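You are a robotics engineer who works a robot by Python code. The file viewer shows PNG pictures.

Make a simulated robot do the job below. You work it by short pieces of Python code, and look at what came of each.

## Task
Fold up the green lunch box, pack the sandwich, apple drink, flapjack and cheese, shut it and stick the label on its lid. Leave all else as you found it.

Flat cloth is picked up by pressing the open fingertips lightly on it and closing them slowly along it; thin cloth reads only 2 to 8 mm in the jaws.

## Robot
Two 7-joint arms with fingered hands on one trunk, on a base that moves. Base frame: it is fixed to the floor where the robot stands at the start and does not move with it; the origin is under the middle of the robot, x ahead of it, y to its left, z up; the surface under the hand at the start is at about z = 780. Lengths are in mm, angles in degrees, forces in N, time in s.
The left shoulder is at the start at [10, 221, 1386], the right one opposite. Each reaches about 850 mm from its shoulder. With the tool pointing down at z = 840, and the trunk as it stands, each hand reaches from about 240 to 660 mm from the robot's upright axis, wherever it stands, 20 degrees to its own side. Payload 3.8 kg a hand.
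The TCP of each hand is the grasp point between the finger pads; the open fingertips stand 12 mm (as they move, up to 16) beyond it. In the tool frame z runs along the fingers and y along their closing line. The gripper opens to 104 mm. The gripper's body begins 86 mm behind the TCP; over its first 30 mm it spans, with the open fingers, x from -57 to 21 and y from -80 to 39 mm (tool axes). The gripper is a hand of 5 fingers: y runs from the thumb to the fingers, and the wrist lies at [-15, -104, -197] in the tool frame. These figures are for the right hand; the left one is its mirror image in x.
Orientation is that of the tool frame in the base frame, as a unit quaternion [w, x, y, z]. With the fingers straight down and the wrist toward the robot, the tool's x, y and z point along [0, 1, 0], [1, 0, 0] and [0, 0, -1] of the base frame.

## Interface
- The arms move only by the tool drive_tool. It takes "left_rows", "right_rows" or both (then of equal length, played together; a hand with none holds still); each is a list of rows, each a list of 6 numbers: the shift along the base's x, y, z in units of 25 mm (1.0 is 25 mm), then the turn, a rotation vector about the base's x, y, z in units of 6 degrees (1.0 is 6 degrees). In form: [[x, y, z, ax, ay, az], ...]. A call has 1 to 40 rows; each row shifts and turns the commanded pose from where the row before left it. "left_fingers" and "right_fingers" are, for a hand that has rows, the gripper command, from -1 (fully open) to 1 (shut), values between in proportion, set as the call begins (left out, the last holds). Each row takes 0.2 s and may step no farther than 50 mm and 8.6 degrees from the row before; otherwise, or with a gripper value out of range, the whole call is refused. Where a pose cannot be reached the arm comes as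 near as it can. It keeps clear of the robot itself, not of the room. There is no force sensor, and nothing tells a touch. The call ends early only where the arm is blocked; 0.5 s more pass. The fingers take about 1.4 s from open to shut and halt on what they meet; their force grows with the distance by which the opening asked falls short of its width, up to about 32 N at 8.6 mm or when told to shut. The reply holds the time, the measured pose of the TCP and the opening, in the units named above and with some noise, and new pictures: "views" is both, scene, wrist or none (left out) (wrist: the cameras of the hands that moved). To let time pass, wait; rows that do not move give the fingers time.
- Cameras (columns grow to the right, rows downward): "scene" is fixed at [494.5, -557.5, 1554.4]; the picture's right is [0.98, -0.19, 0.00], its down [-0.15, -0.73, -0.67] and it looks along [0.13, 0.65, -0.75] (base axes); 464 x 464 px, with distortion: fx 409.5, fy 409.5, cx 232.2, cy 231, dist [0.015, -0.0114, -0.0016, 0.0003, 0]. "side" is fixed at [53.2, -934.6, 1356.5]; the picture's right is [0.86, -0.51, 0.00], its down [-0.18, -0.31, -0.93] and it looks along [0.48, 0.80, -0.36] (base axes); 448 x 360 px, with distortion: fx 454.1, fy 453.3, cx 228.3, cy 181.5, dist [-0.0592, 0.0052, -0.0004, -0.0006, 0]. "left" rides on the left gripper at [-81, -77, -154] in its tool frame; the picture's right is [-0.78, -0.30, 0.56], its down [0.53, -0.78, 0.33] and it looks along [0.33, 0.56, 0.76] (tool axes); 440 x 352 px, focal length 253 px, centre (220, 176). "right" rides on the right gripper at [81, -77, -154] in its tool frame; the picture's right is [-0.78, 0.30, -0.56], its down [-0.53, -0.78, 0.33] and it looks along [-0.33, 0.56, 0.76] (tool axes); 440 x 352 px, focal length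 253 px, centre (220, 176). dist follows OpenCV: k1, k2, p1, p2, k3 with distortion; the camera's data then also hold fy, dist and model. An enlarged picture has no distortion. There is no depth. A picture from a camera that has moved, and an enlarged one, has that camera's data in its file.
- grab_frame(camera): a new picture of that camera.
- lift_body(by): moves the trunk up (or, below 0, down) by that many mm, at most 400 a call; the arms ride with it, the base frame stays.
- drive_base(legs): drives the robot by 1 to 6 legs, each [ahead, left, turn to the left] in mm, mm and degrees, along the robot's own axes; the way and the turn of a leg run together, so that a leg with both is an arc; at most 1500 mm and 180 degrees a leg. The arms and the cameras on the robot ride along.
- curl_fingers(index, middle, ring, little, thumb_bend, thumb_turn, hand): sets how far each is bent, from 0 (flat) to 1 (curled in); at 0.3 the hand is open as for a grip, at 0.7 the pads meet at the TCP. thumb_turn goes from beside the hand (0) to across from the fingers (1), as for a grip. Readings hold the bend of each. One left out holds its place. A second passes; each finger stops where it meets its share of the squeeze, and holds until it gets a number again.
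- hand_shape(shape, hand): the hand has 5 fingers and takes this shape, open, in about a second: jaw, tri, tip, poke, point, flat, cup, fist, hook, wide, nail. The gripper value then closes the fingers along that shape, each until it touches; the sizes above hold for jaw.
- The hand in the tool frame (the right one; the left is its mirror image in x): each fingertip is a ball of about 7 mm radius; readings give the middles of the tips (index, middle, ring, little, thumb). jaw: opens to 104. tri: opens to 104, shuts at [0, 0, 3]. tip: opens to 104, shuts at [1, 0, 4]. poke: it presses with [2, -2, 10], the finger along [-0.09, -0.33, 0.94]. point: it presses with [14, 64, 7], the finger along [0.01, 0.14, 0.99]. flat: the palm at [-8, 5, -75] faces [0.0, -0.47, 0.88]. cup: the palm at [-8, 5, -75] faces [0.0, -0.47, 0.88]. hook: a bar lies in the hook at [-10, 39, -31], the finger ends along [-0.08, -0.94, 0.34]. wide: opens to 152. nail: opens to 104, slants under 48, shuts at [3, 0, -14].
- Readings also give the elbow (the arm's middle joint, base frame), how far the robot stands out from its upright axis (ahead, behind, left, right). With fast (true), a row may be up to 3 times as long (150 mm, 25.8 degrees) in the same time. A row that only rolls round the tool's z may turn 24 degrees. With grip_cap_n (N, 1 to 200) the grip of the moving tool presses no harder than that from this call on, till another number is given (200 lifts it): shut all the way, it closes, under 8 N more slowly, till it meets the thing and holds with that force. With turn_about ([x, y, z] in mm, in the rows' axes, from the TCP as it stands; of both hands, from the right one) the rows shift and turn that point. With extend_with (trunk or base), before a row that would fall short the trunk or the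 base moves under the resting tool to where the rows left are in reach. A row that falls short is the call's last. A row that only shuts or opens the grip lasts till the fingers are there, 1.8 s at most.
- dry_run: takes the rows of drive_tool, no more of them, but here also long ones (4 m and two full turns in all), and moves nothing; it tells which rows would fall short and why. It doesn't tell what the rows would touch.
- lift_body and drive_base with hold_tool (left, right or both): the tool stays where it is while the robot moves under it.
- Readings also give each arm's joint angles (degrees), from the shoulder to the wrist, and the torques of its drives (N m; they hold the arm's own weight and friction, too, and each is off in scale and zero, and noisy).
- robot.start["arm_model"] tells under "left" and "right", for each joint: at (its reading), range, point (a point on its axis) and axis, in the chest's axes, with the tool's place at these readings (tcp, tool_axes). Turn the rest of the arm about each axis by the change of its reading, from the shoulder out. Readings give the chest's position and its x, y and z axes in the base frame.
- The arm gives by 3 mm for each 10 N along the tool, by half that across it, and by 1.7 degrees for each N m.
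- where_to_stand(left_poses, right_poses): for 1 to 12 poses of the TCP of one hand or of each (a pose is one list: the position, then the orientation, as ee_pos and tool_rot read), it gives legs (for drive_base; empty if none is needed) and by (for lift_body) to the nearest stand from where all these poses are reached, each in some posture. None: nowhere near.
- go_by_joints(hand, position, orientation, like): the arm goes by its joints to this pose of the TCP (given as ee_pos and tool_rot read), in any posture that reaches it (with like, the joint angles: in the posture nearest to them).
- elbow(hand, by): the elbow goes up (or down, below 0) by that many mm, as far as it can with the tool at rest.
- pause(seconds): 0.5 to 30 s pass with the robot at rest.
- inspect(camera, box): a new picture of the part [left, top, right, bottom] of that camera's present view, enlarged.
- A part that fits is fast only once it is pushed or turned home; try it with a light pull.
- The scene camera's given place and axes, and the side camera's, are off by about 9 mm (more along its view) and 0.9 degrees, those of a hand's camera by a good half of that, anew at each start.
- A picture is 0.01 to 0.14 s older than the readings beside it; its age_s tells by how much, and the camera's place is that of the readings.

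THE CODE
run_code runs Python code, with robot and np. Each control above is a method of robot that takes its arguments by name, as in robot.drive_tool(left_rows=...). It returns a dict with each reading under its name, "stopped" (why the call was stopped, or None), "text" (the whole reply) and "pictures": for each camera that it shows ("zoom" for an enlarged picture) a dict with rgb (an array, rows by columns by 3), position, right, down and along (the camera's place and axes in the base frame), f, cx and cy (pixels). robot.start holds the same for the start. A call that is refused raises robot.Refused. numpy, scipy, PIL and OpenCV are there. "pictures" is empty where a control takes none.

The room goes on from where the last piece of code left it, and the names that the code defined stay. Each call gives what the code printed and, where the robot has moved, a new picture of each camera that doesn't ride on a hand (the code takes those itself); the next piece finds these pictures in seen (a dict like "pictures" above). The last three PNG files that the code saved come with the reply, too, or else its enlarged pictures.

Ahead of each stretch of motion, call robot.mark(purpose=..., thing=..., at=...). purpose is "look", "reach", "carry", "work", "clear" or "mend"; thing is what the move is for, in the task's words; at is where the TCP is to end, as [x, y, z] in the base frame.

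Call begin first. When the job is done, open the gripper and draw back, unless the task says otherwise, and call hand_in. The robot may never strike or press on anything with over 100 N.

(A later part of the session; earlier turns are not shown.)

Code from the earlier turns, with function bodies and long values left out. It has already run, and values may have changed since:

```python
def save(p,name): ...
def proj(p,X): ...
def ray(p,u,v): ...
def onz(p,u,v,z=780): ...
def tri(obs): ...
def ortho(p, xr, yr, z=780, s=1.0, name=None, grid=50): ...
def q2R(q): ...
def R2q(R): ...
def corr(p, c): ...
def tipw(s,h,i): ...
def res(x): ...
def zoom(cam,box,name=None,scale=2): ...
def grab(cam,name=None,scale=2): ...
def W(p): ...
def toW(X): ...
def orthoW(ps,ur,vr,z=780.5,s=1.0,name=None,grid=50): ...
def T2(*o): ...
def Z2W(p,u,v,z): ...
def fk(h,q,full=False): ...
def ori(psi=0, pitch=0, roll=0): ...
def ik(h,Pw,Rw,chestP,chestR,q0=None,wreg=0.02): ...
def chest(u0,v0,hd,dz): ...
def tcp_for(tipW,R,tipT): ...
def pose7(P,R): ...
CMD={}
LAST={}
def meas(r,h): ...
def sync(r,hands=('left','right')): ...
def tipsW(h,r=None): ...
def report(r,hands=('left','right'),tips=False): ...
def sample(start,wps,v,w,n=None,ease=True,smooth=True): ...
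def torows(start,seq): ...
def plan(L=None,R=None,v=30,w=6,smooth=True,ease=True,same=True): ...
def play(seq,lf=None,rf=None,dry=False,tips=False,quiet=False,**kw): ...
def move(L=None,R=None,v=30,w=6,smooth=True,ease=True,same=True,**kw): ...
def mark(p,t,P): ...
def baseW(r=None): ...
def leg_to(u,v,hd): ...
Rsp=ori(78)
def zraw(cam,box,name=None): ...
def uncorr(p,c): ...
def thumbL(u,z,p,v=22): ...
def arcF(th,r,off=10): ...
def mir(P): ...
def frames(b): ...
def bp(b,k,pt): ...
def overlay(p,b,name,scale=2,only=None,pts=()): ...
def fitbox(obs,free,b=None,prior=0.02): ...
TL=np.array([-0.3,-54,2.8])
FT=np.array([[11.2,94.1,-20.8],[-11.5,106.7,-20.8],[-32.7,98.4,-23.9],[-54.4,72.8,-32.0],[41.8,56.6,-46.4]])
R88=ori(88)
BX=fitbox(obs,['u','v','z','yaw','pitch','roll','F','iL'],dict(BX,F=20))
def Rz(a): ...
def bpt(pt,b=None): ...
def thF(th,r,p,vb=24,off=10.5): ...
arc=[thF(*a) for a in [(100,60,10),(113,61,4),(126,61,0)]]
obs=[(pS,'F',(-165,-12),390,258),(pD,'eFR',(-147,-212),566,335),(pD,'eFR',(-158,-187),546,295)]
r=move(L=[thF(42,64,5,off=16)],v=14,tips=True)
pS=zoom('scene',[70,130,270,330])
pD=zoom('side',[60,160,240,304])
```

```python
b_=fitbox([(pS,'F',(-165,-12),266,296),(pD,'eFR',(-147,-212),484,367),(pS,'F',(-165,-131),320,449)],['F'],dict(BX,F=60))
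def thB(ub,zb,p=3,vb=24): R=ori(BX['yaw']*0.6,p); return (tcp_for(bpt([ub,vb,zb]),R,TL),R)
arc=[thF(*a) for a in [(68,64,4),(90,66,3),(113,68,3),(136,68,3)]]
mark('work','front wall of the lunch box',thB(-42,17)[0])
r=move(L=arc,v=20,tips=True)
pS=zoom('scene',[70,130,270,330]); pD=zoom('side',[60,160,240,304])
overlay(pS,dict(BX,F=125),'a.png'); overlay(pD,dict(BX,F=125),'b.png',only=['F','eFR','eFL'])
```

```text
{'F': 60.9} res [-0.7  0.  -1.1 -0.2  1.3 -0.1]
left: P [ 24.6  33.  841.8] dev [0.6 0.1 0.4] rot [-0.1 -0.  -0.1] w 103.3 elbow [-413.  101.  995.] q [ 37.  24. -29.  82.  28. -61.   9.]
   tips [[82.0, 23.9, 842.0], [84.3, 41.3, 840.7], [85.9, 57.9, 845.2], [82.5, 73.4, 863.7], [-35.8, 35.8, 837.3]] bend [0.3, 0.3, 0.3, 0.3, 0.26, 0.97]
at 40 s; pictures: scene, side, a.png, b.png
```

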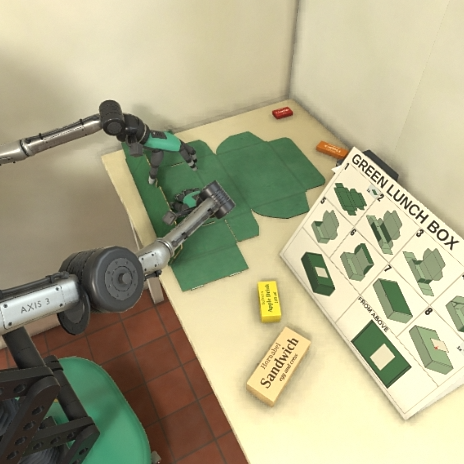

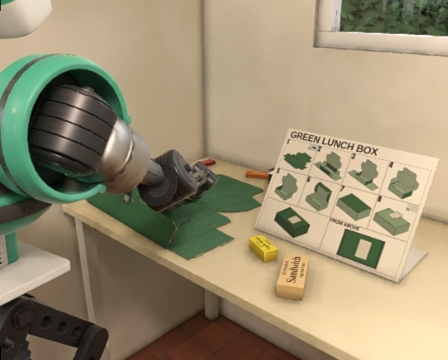

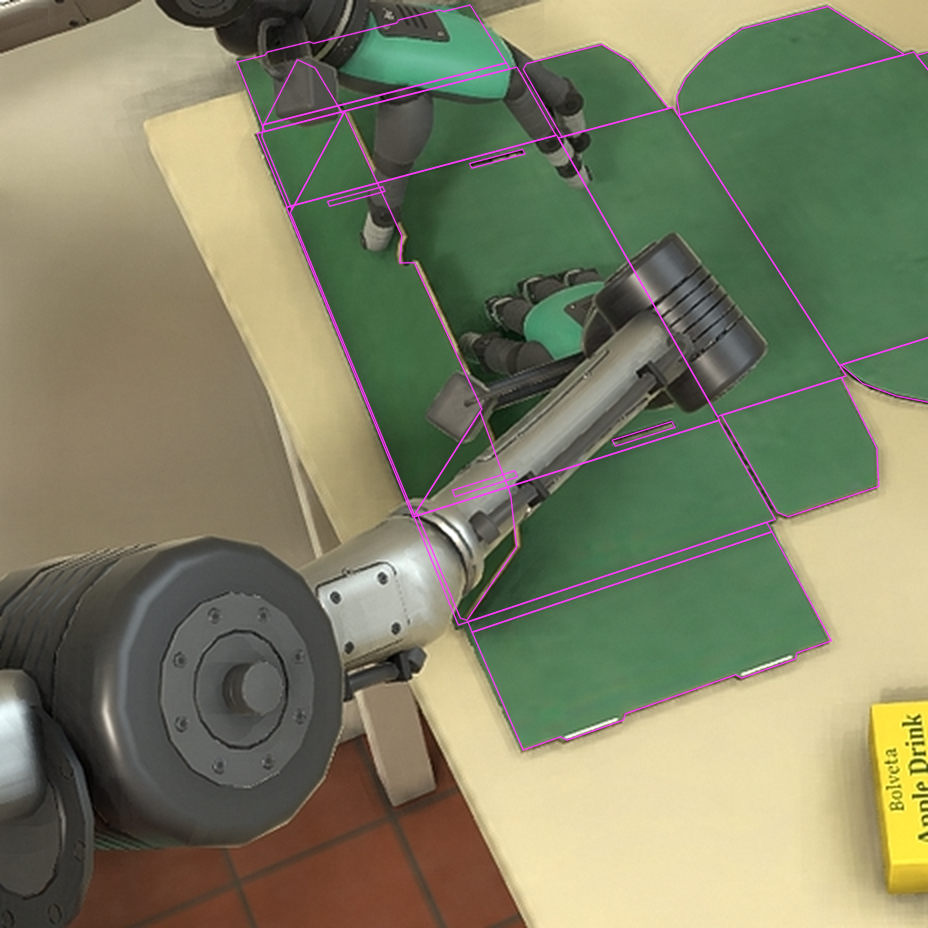

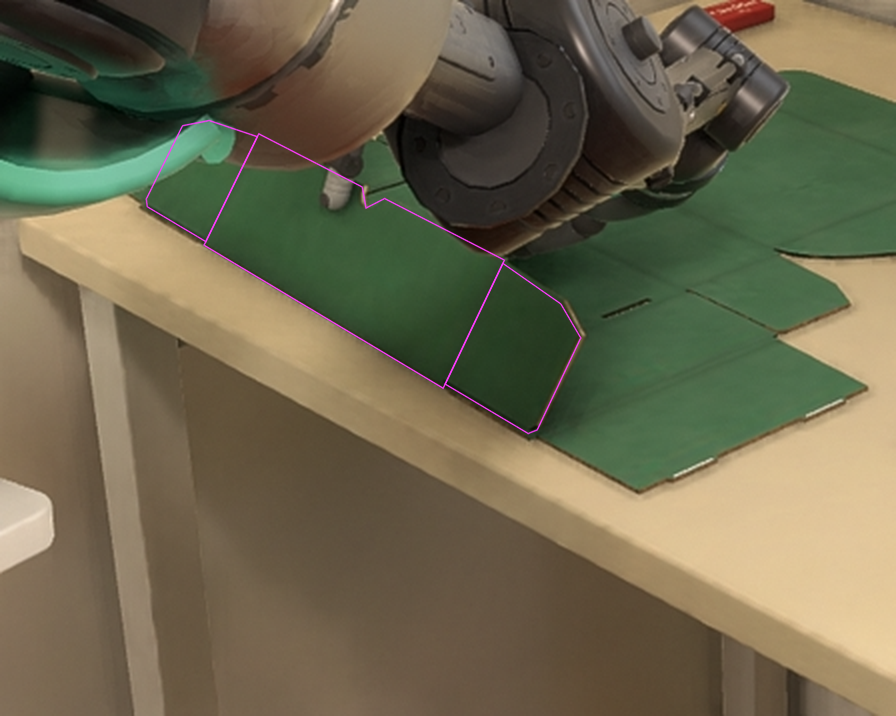

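```python
Rw=[(tcp_for([42,-8,800],R88,FT[1]),R88,9),(tcp_for([58,-70,840],ori(84),FT[1]),ori(84),25),(tcp_for([70,-285,850],Rsp,FT[1]),Rsp,35)]
Lw=[thB(-50,45),thB(-46,30,4)]
r=move(L=Lw,R=Rw,v=5,same=False,tips=True); print(r['left_joint torques'])
pS=zoom('scene',[70,130,270,330]); pD=zoom('side',[60,160,240,304])
overlay(pS,dict(BX,F=150),'a.png'); overlay(pD,dict(BX,F=150),'b.png',only=['F','eFR','eFL'])
```

```text
left: P [ 25.3  33.4 821.1] dev [1.6 0.5 2. ] rot [-0.2  0.5 -0.2] w 93.4 elbow [-416.   97.  992.] q [ 35.  23. -29.  80.  28. -58.   8.]
   tips [[82.8, 24.2, 821.7], [85.1, 41.6, 820.5], [86.7, 58.2, 825.0], [83.1, 73.7, 843.4], [-31.2, 35.2, 816.8]] bend [0.3, 0.3, 0.3, 0.3, 0.38, 0.97]
right: P [  37.1 -383.8  828. ] dev [ 0.5  3.2 -1.2] rot [-0.3 -0.1  0.3] w 0.1 elbow [-277. -614. 1041.] q [ 41.  41. -35.  75.  81. -69. -58.]
   tips [[44.5, -286.3, 852.3], [70.4, -281.7, 847.6], [89.6, -294.7, 852.8], [104.3, -322.7, 861.9], [7.6, -319.7, 874.1]] bend [0.0, 0.0, 0.0, 0.01, 0.7, 0.0]
[9.79, 0.82, 3.11, 4.24, -0.17, 0.7, -0.04]
at 44 s; pictures: scene, side, a.png, b.png
```

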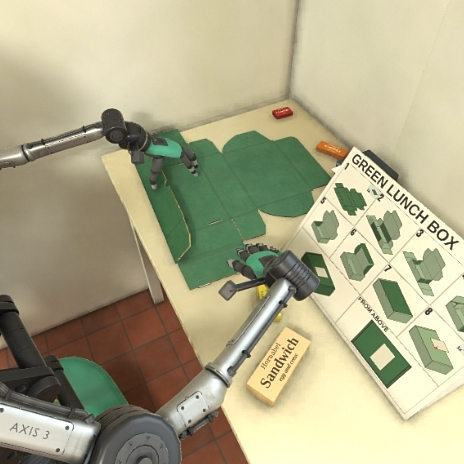

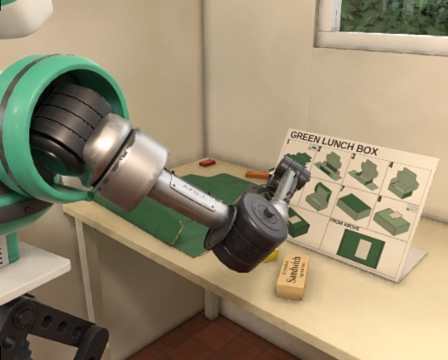

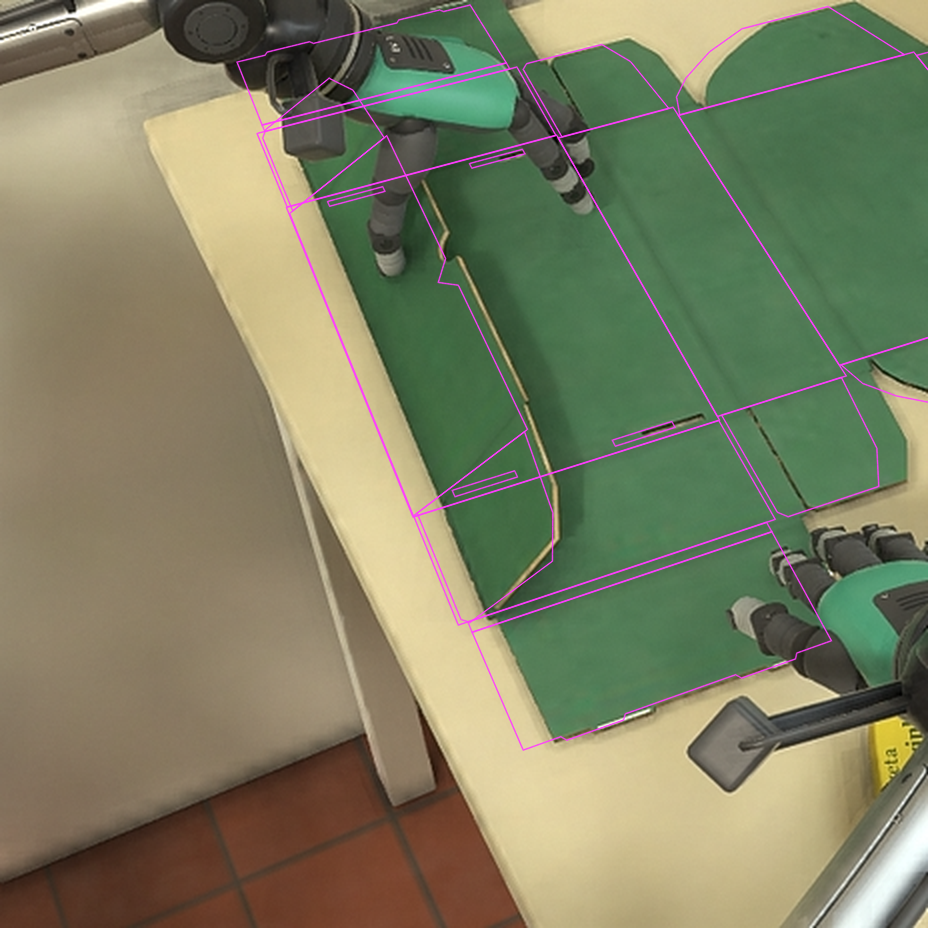

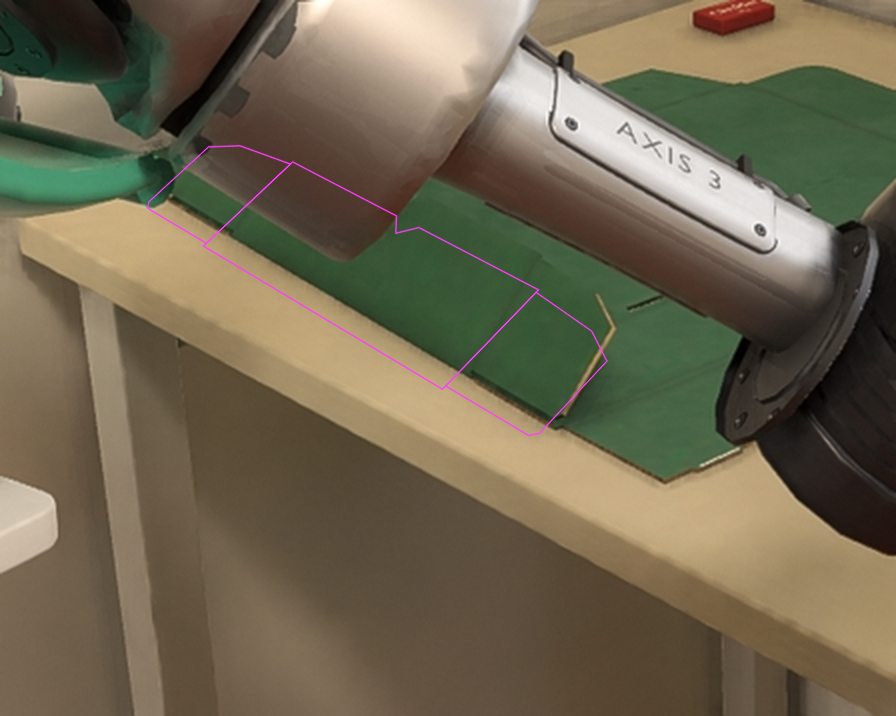

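```python
obs=[(pS,'floor',(88.3,-131.3),751,409),(pS,'floor',(63,-127),703,417),(pS,'floor',(28,-127),641,434),(pS,'iR',(-81,-294),554,739),(pS,'eBR',(147,-212),907,481),(pS,'lid',(167,123),706,106),(pS,'eBL',(147,212),630,39),
(pS,'F',(-165,-12),460,257),(pS,'F',(-165,-131),527,402),(pS,'eFR',(-147,-212),559,541),(pD,'eFR',(-147,-212),614,328),(pD,'iR',(-81,-294),665,479),(pD,'floor',(-88.3,-131.3),472,373)]
BX=fitbox(obs,['u','v','z','yaw','pitch','roll','F'],dict(BX,F=128,u=30))
overlay(pS,BX,'a.png'); overlay(zoom('scene',[220,100,370,250]),BX,'b.png'); overlay(grab('right'),BX,'c.png')
print(bp(BX,'T',(408,-98)),bp(BX,'T',(388,-118)))
```

```text
{'u': 30.7, 'v': 2.9, 'z': 784.5, 'yaw': -5.1, 'pitch': 0.7, 'roll': 0.1, 'F': 131.4} res [-1.2  0.   0.2 -0.1  1.5  0.6  0.3  0.5  1.1 -0.5  0.9  1.  -0.3 -0.8 -1.   0.1  0.1  0.4  0.2 -0.7  0.8  0.7 -0.  -0.6 -2.6 -0.4]
[ 428.3 -131.   779.3] [ 406.6 -149.1  779.6]
at 47 s; pictures: a.png, b.png, c.png
```

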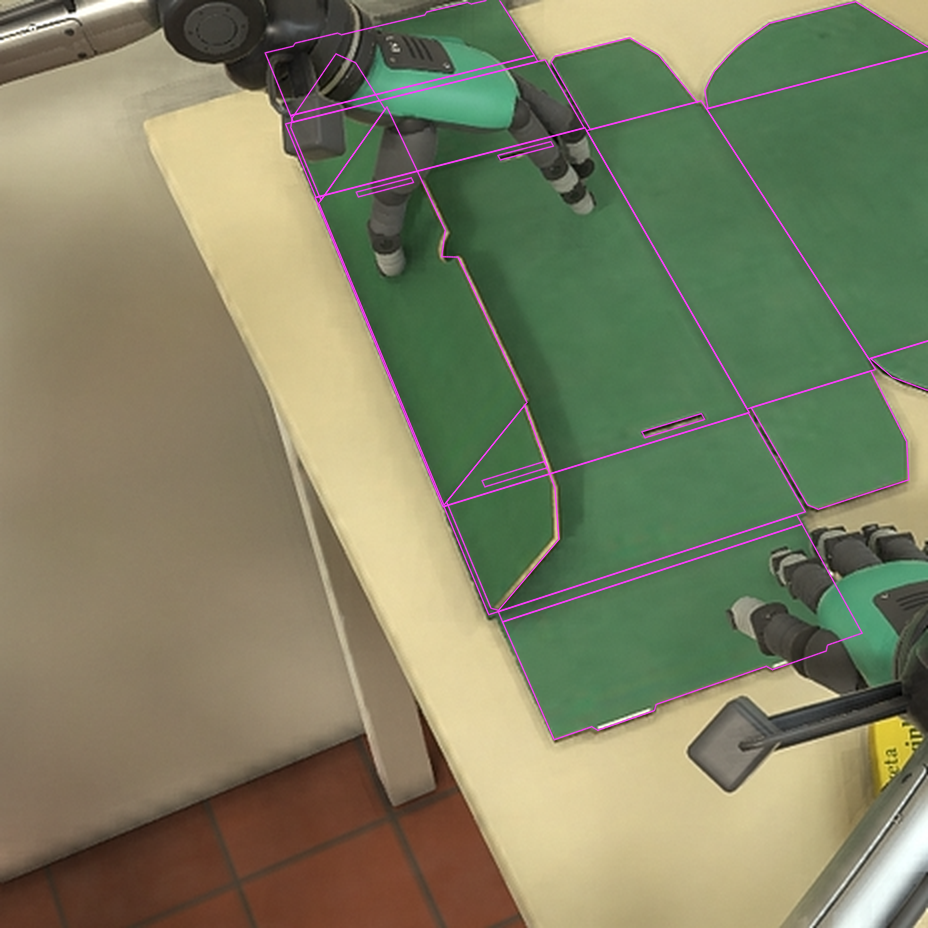

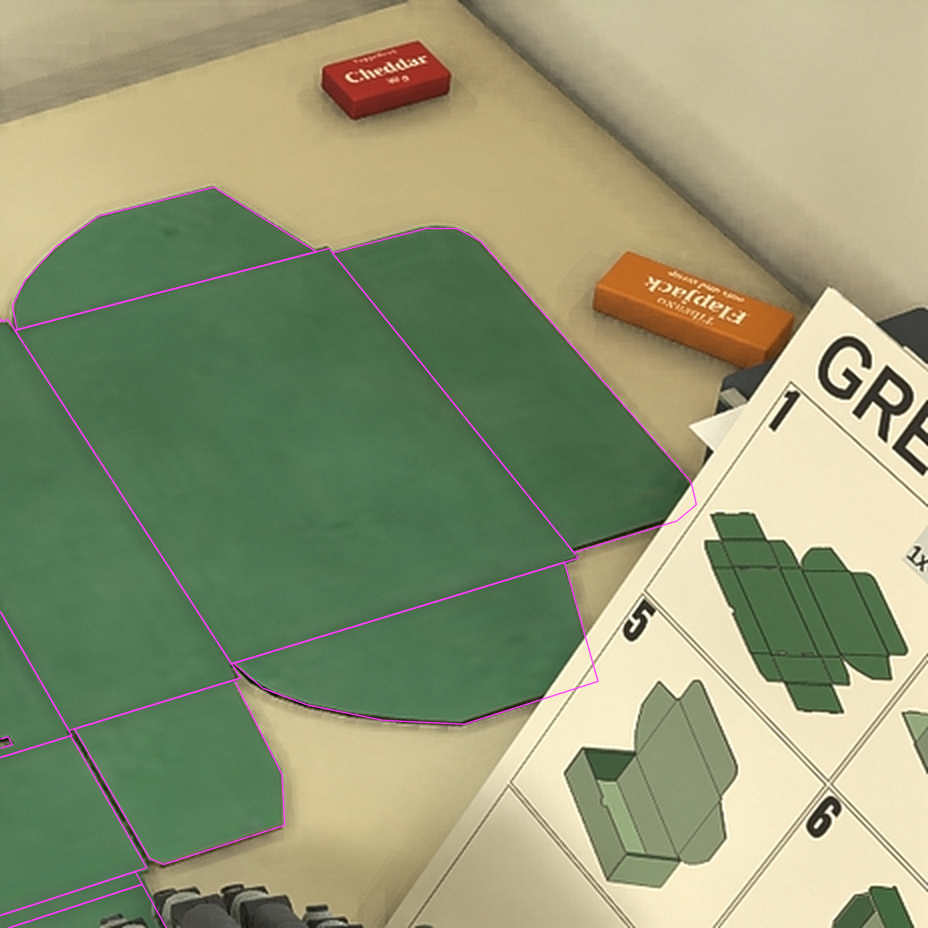

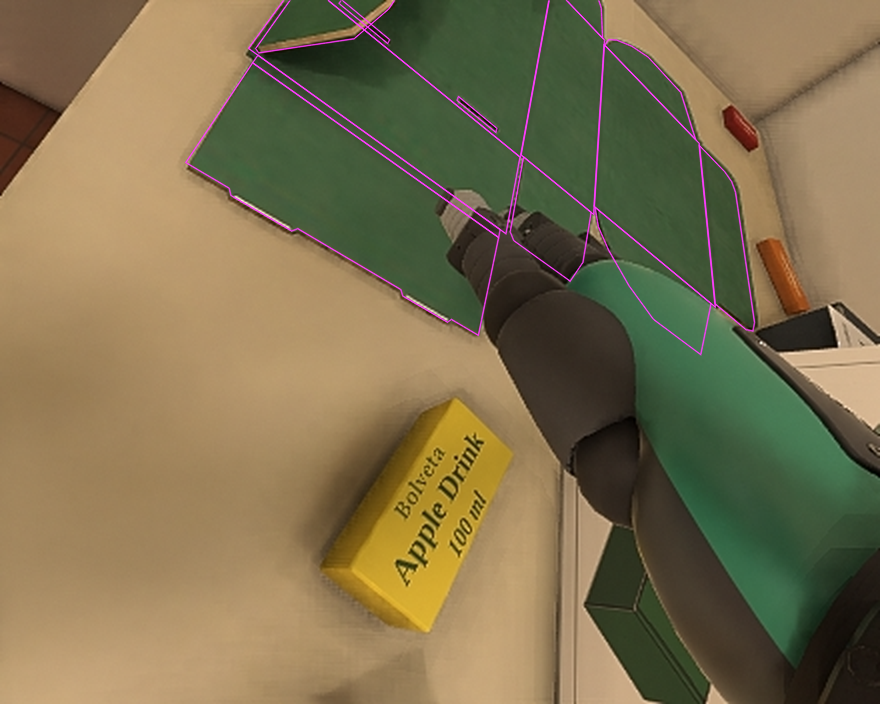

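```python
def fgB(ub,zb,p,ty,vb=22): R=ori(BX['yaw']*0.6,p); return (tcp_for(bpt([ub,vb,zb]),R,[0,ty,4]),R)
print(CMD['left'][0], fgB(47,3,-13.5,58.5)[0], fgB(47,3,-11,45)[0])
mark('work','front wall of the lunch box',fgB(47,3,-6,45)[0])
r=move(L=[fgB(47,3,-13.5,58.5)],v=8,w=4,tips=True); print(r['left_joint torques'])
r=move(L=[fgB(47,3,-11.5,45)],v=6,w=2,lf=-0.45,tips=True); print(r['left_joint torques'])
pS=zoom('scene',[70,130,270,330]); pD=zoom('side',[60,160,240,304])
overlay(pS,dict(BX,F=155),'a.png'); overlay(pD,dict(BX,F=155),'b.png',only=['F','eFR','eFL'])
```

```text
[ 23.7  32.9 819.1] [ 23.6  23.6 803. ] [ 36.1  23.  798. ]
left: P [ 25.1  26.3 806.5] dev [1.5 2.6 3.5] rot [ 0.4 -0.8  0. ] w 95.1 elbow [-359.   69. 1022.] q [ 48.  16. -33.  62.  30. -70.   5.]
   tips [[80.4, 17.2, 790.9], [81.9, 35.6, 790.8], [85.2, 51.1, 793.8], [87.0, 66.2, 812.8], [-32.6, 28.9, 818.4]] bend [0.3, 0.31, 0.3, 0.3, 0.36, 0.98]
[9.05, -1.35, 1.7, 3.41, 0.61, 0.54, 0.13]
left: P [ 35.8  24.1 803.8] dev [-0.4  1.1  5.4] rot [ 0.2 -0.3  0.1] w 91.5 elbow [-354.   68. 1025.] q [ 49.  15. -33.  59.  30. -68.   4.]
   tips [[81.8, 16.3, 788.6], [83.4, 33.1, 790.4], [86.7, 49.9, 794.2], [88.4, 65.0, 809.4], [-25.9, 28.6, 816.2]] bend [0.37, 0.38, 0.37, 0.38, 0.34, 0.98]
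[10.62, -0.73, 2.11, 3.38, -0.23, 1.86, 0.08]
at 49 s; pictures: scene, side, a.png, b.png
```

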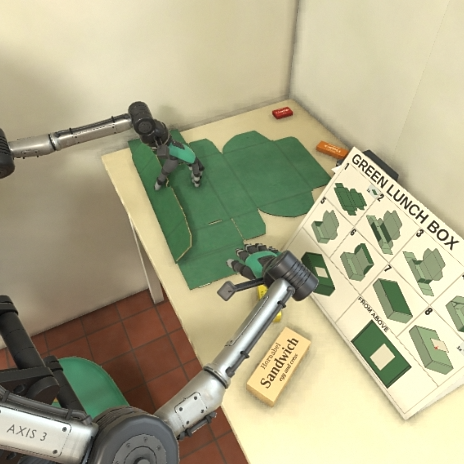

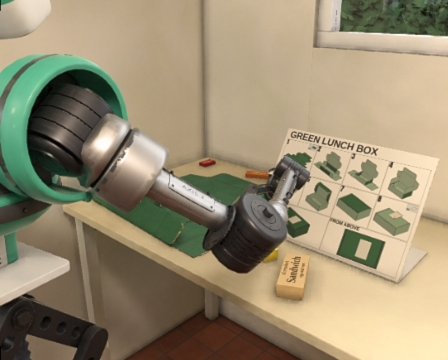

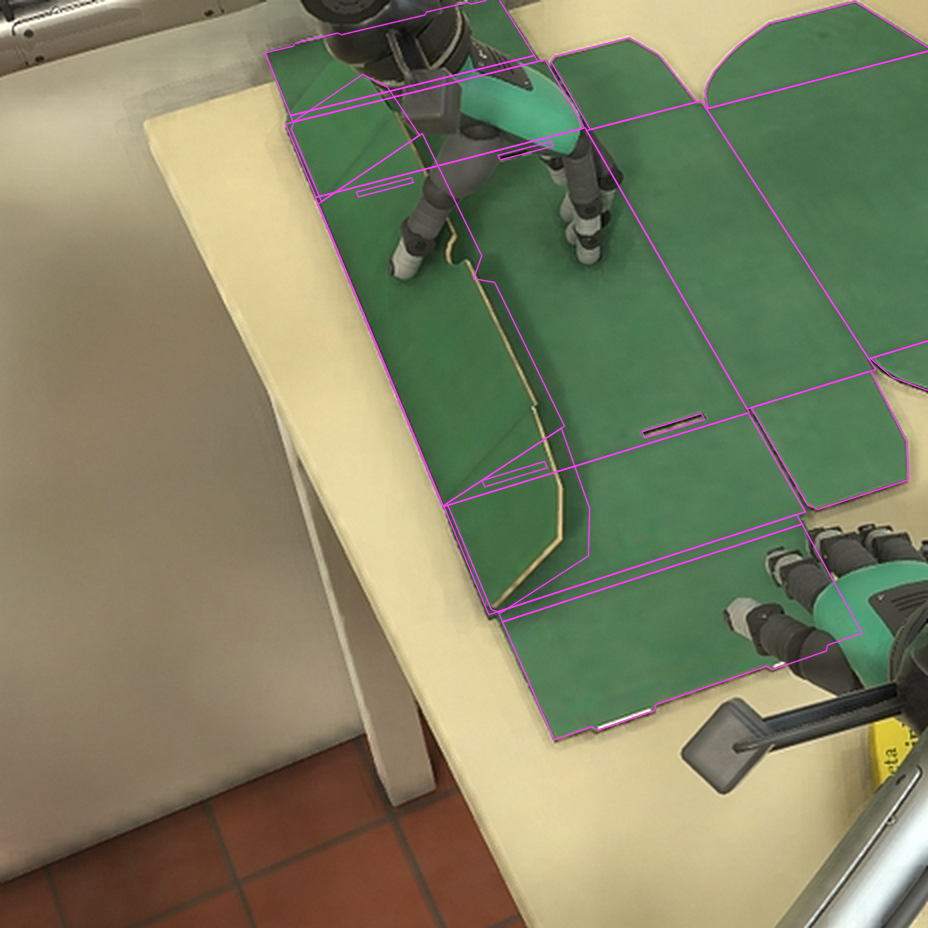

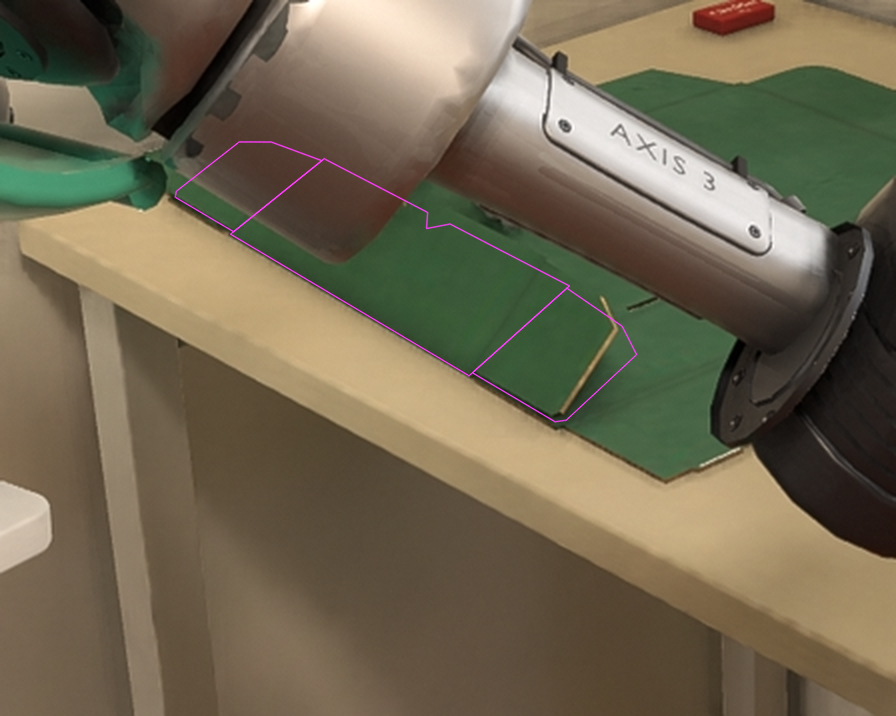

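```python
r=move(L=[fgB(48,3,-5.5,45)],v=6,w=2,tips=True); print(r['left_joint torques'])
pS=zoom('scene',[70,130,270,330]); pR=grab('right')
overlay(pS,dict(BX,F=150),'a.png'); overlay(pR,dict(BX,F=150),'b.png',only=['F','eFR','eFL'])
```

```text
left: P [ 39.   23.1 802. ] dev [2.9 0.2 8.2] rot [ 0.5  1.  -0.1] w 93.8 elbow [-371.   71. 1014.] q [ 45.  16. -32.  64.  29. -64.   5.]
   tips [[89.0, 14.0, 791.1], [93.4, 30.8, 792.3], [90.5, 48.8, 796.5], [91.1, 63.8, 811.8], [-25.5, 28.4, 810.8]] bend [0.35, 0.34, 0.37, 0.38, 0.34, 0.98]
[7.04, 0.29, 1.27, 0.61, -0.35, 0.7, -0.13]
at 51 s; pictures: scene, side, a.png, b.png
```

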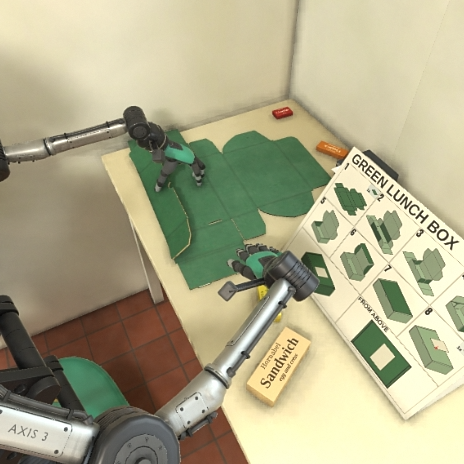

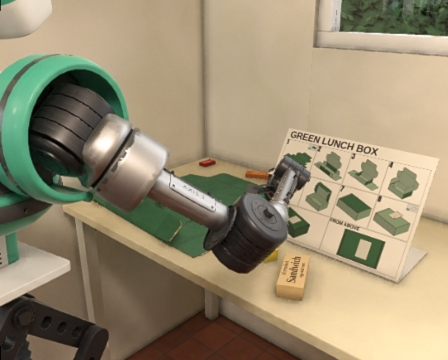

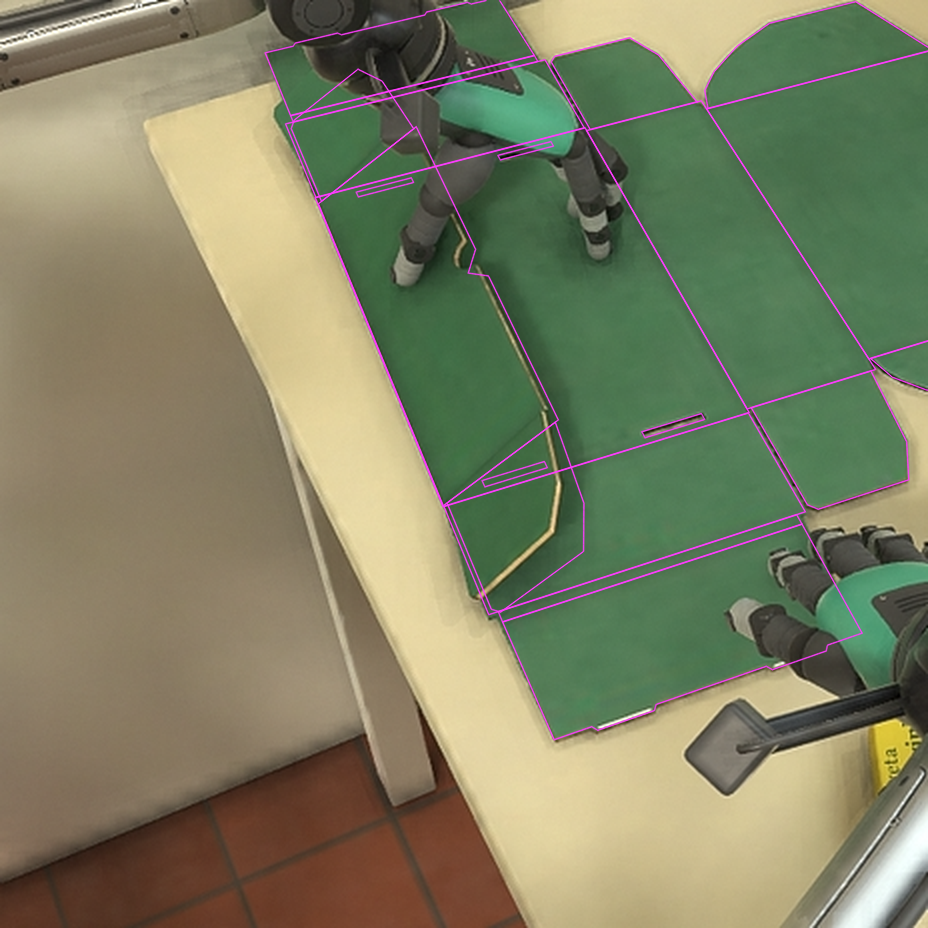

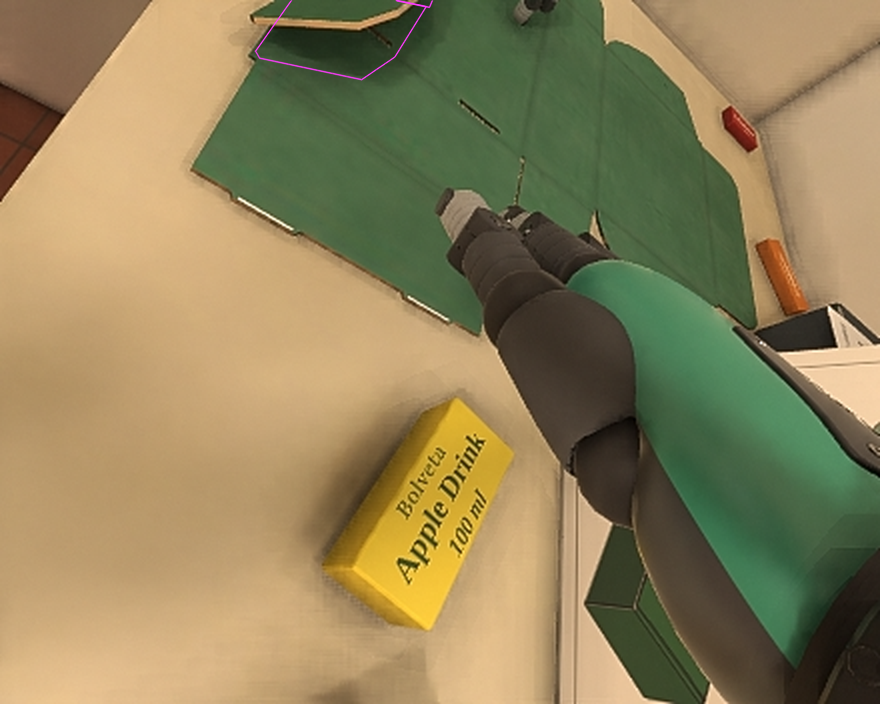

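```python
def LB(ub,zb,p,vb=24,dpsi=0): R=ori(BX['yaw']+dpsi,p); return (bpt([ub,vb,zb]),R)
mark('reach','front wall of the lunch box',LB(-98,44,12)[0])
r=move(L=[LB(-18,45,-5),LB(-60,52,3),LB(-98,44,12)],v=18,tips=True)
pS=zoom('scene',[70,130,270,330]); pD=zoom('side',[60,160,240,304])
overlay(pS,dict(BX,F=77),'a.png'); overlay(pD,dict(BX,F=77),'b.png',only=['F','eFR','eFL'])
```

```text
left: P [-64.6  36.8 824.2] dev [ 0.2  1.3 -2.3] rot [-0.   0.2  0.2] w 74.9 elbow [-528.  137.  977.] q [ 13.  36. -23. 106.  26. -50.  14.]
   tips [[-20.9, 27.4, 830.2], [-19.0, 43.9, 829.7], [-17.8, 60.5, 834.2], [-19.4, 74.7, 846.1], [-108.0, 41.9, 811.6]] bend [0.41, 0.41, 0.41, 0.42, 0.42, 0.99]
at 54 s; pictures: scene, side, a.png, b.png
```

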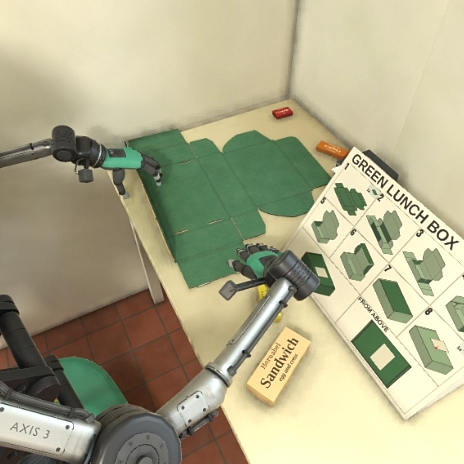

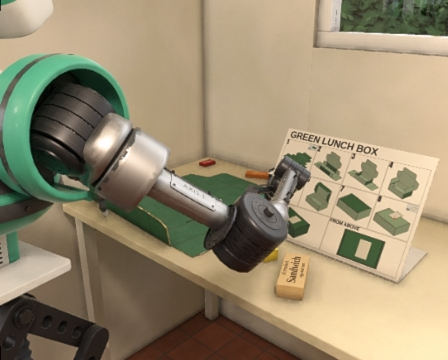

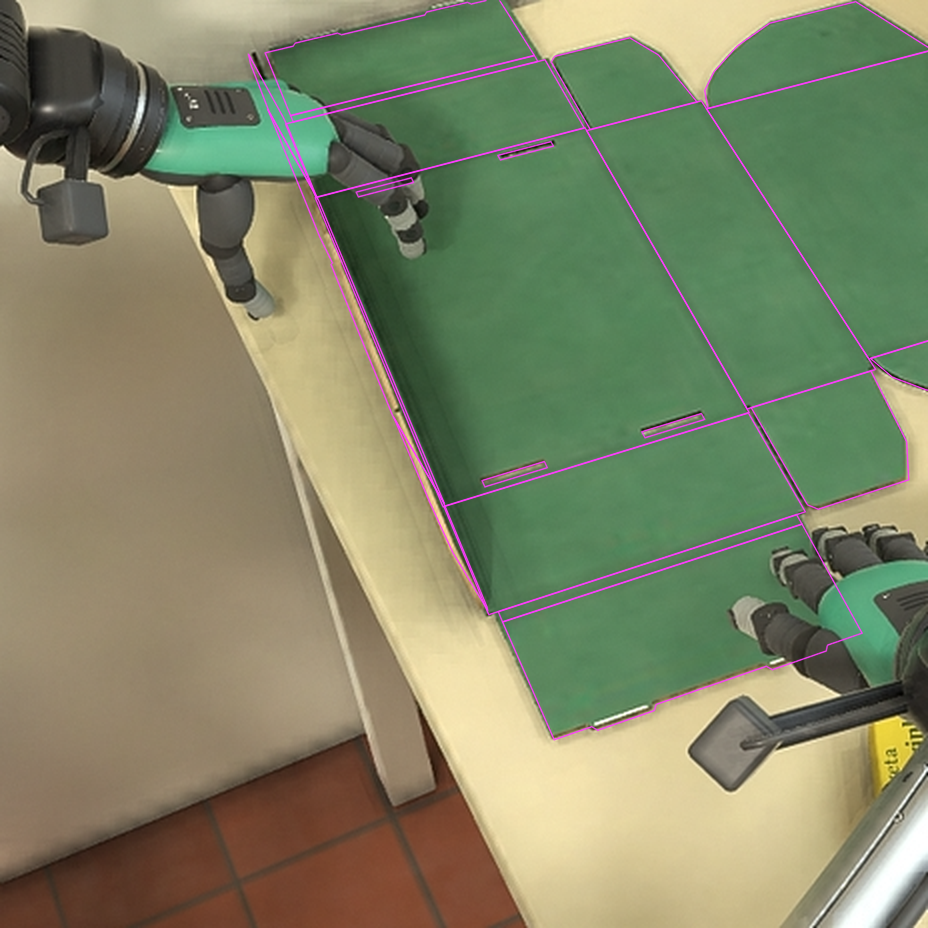

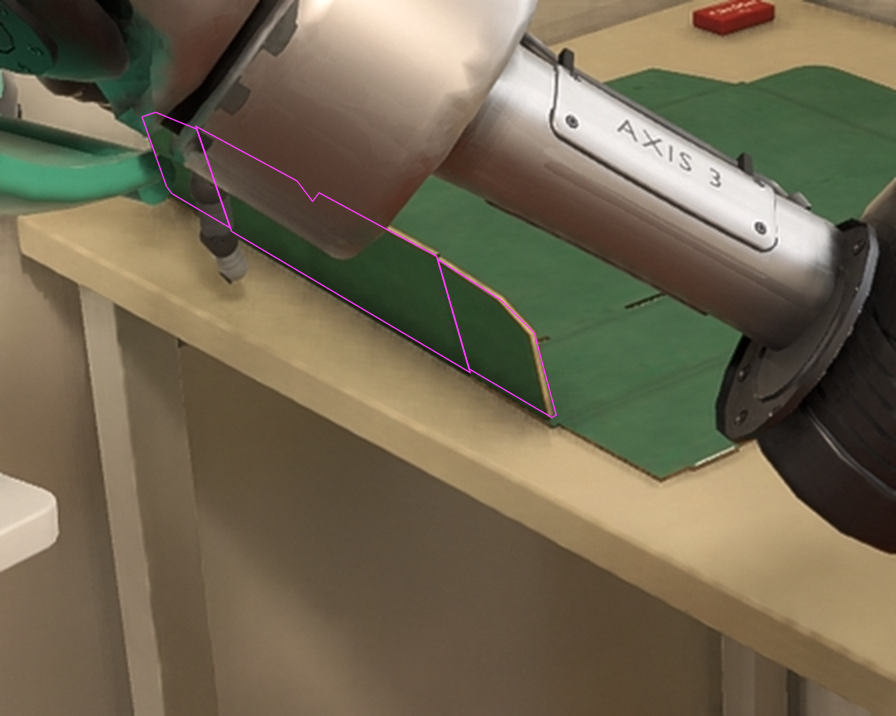

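```python
BX.update(u=29.5,v=3,F=79,z=783,pitch=0,roll=0)
mark('reach','front wall of the lunch box',LB(-94,31,11)[0])
r=move(L=[LB(-94,31,11)],v=10,quiet=True)
r=robot.drive_tool(left_rows=[[0]*6],left_fingers=1,grip_cap_n=200); report(r,['left'],tips=True)
B1=dict(BX,u=-70,v=-75,yaw=0)
def LBb(b,ub,zb,p,vb=24): return (bpt([ub,vb,zb],b),ori(b['yaw'],p))
Bm=dict(BX,u=-10,v=-25,yaw=-3)
mark('carry','green lunch box',LBb(B1,-89,32,3)[0])
r=move(L=[LBb(Bm,-91,33,6),LBb(B1,-89,32,3)],v=20,tips=True)
pS=zoom('scene',[60,130,290,360]); pR=grab('right')
overlay(pS,dict(B1,F=87),'a.png'); overlay(pR,dict(B1,F=87),'b.png')
```

```text
left: P [-61.5  35.4 812.6] dev [ 0.5  0.1 -0.9] rot [ 0.2 -0.1 -0. ] w 4.2 elbow [-522.  134.  975.] q [ 14.  35. -24. 103.  26. -49.  13.]
   tips [[-57.1, 28.4, 809.9], [-55.7, 46.5, 812.5], [-53.8, 61.5, 812.5], [-19.2, 74.4, 833.0], [-69.0, 35.5, 809.4]] bend [0.71, 0.71, 0.71, 0.45, 0.67, 1.0]
left: P [-160.4  -50.1  813.1] dev [-1.4  0.9 -1.4] rot [0.1 0.1 0. ] w 1.2 elbow [-569.  101.  954.] q [  2.  31. -28. 123.   8. -68.  29.]
   tips [[-154.8, -56.2, 809.5], [-156.3, -40.4, 812.6], [-160.7, -22.3, 814.7], [-124.4, -8.5, 827.4], [-166.8, -51.3, 809.7]] bend [0.7, 0.72, 0.72, 0.48, 0.69, 1.0]
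at 61 s; pictures: scene, side, a.png, b.png
```

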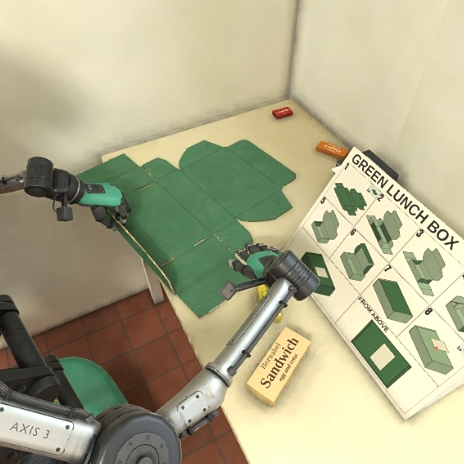

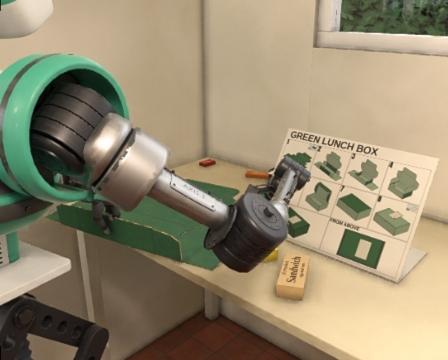

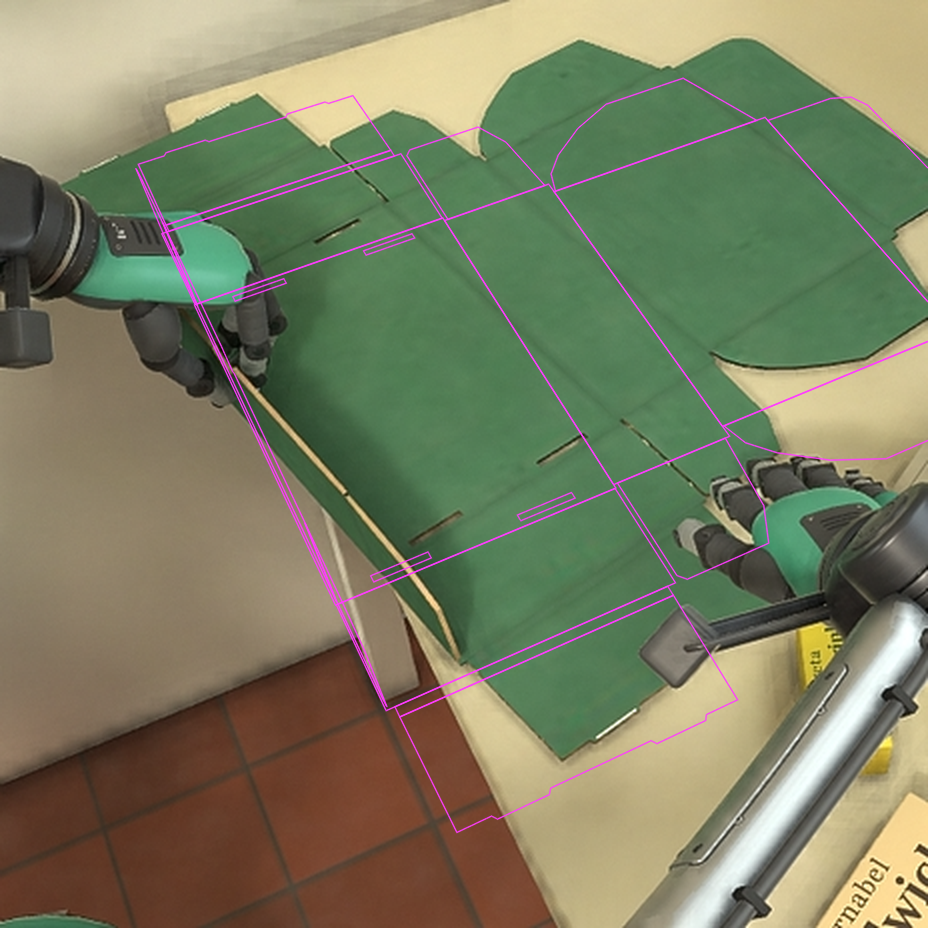

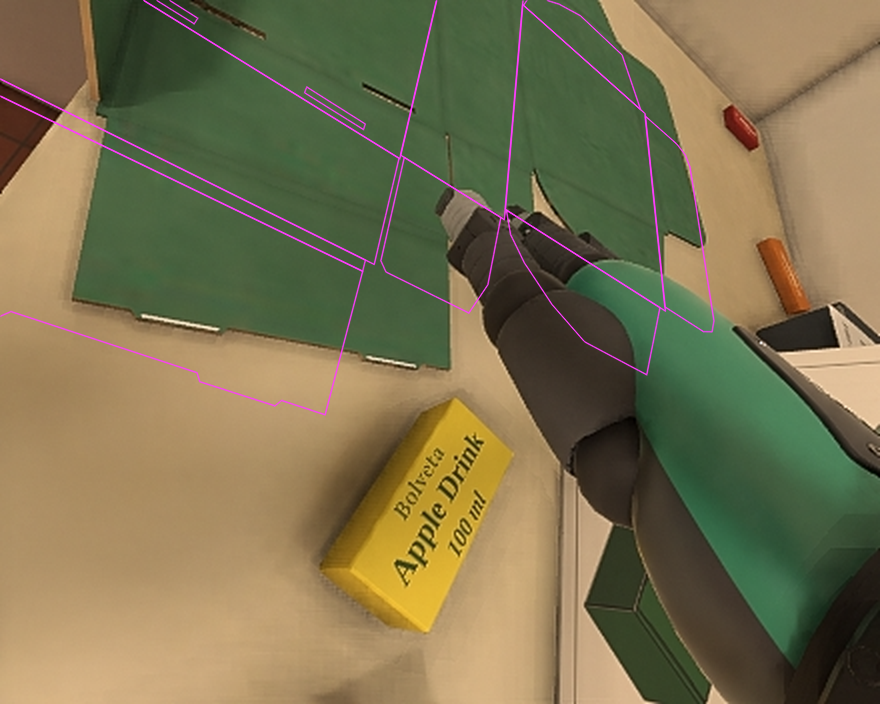

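```python
obs=[(pS,'floor',(88.3,-131.3),623,421),(pS,'floor',(88.3,131.3),387,201),(pS,'floor',(63,-127),585,435),(pS,'floor',(28,-127),538,462),(pS,'floor',(-28,-127),461,513),(pS,'floor',(-63,-127),411,543),(pS,'floor',(63,127),359,220),(pS,'iR',(-81,-294),561,759),(pS,'lid',(167,-123),711,353),(pS,'iL',(81,294),258,95),
(pS,'F',(-165,-131),347,492),(pS,'eFR',(-147,-212),441,610),(pR,'iR',(-81,-294),74,297),(pR,'iR',(81,-294),450,366),(pR,'floor',(88.3,-131.3),449,134)]
BX=fitbox(obs,['u','v','z','yaw','pitch','roll','F'],dict(B1,F=88,yaw=14))
overlay(pS,BX,'a.png'); overlay(grab('left'),BX,'b.png'); print(LAST['left_fingertips'])
```

```text
{'u': -68.6, 'v': -51.4, 'z': 782.6, 'yaw': 12.0, 'pitch': 0.7, 'roll': 0.3, 'F': 82.9} res [-0.6 -0.6 -0.2 -0.5  0.1  0.7  0.5  1.5  0.5 -0.6  0.5 -0.1  0.1 -0.5  0.3 -0.1 -0.2 -0.2  0.4  0.2  0.2  1.1 -0.  -1.1 -0.1 -0.7  0.6  0.8 -1.6 -1. ]
[[-6.1, 5.4, 3.9], [9.7, 4.1, 0.7], [27.8, -0.2, -1.5], [41.6, 36.7, -12.4], [-1.2, -6.6, 3.1]]
at 61 s; pictures: a.png, b.png
```

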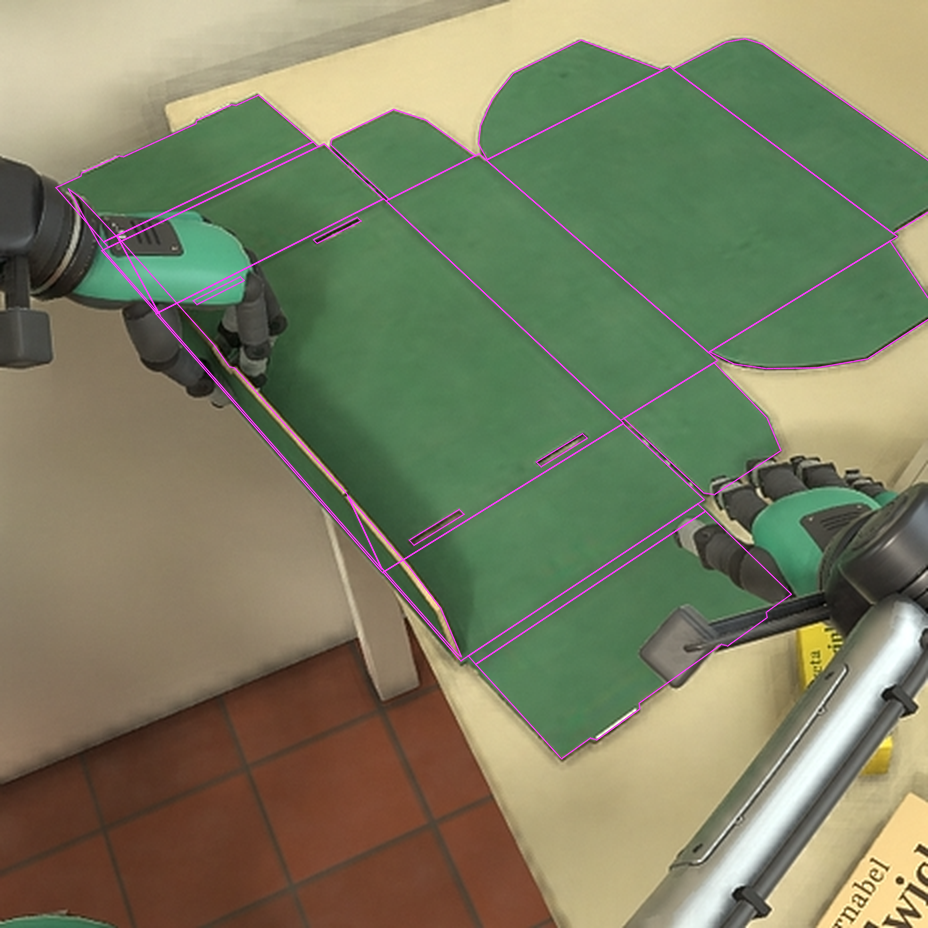

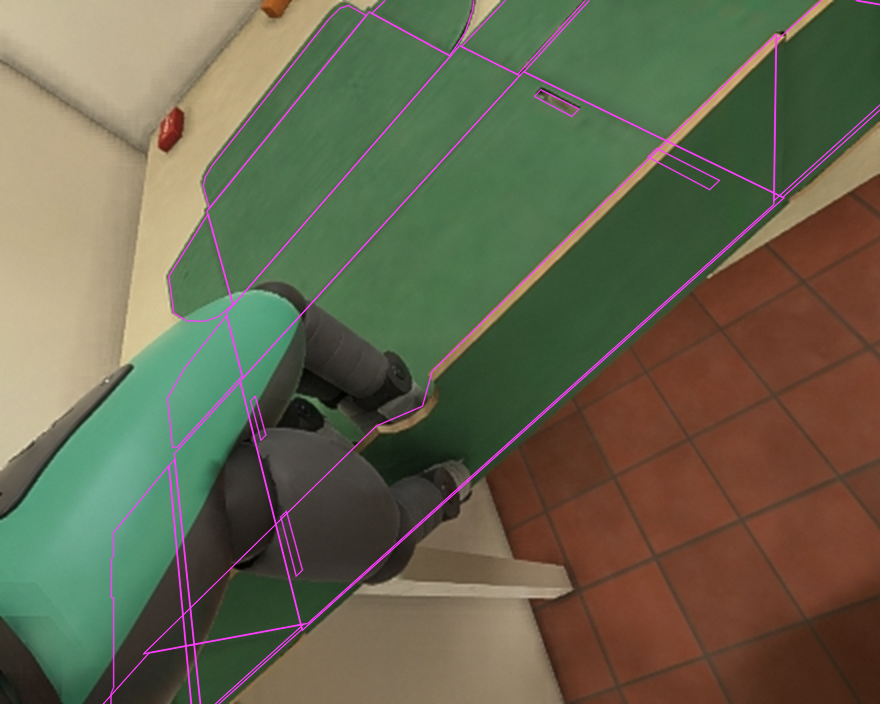

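```python
P0,R0=CMD['left']
mark('carry','green lunch box',P0)
r=move(L=[(P0+[-1,2,0],ori(-18,3))],w=4,tips=True)
pS=zoom('scene',[60,130,290,360]); pR=grab('right')
overlay(pS,dict(B1,F=85),'a.png'); overlay(pR,dict(B1,F=85),'b.png')
```

```text
left: P [-159.9  -46.8  814.5] dev [ 0.1  2.2 -0. ] rot [-0.1  0.  -0. ] w 1.6 elbow [-564.  141.  977.] q [  5.  40. -28. 121.  28. -60.  12.]
   tips [[-154.5, -55.3, 810.7], [-153.8, -38.1, 814.0], [-153.6, -21.1, 815.8], [-112.8, -18.4, 828.8], [-166.8, -47.2, 812.4]] bend [0.69, 0.72, 0.73, 0.48, 0.69, 1.0]
at 62 s; pictures: scene, side, a.png, b.png
```

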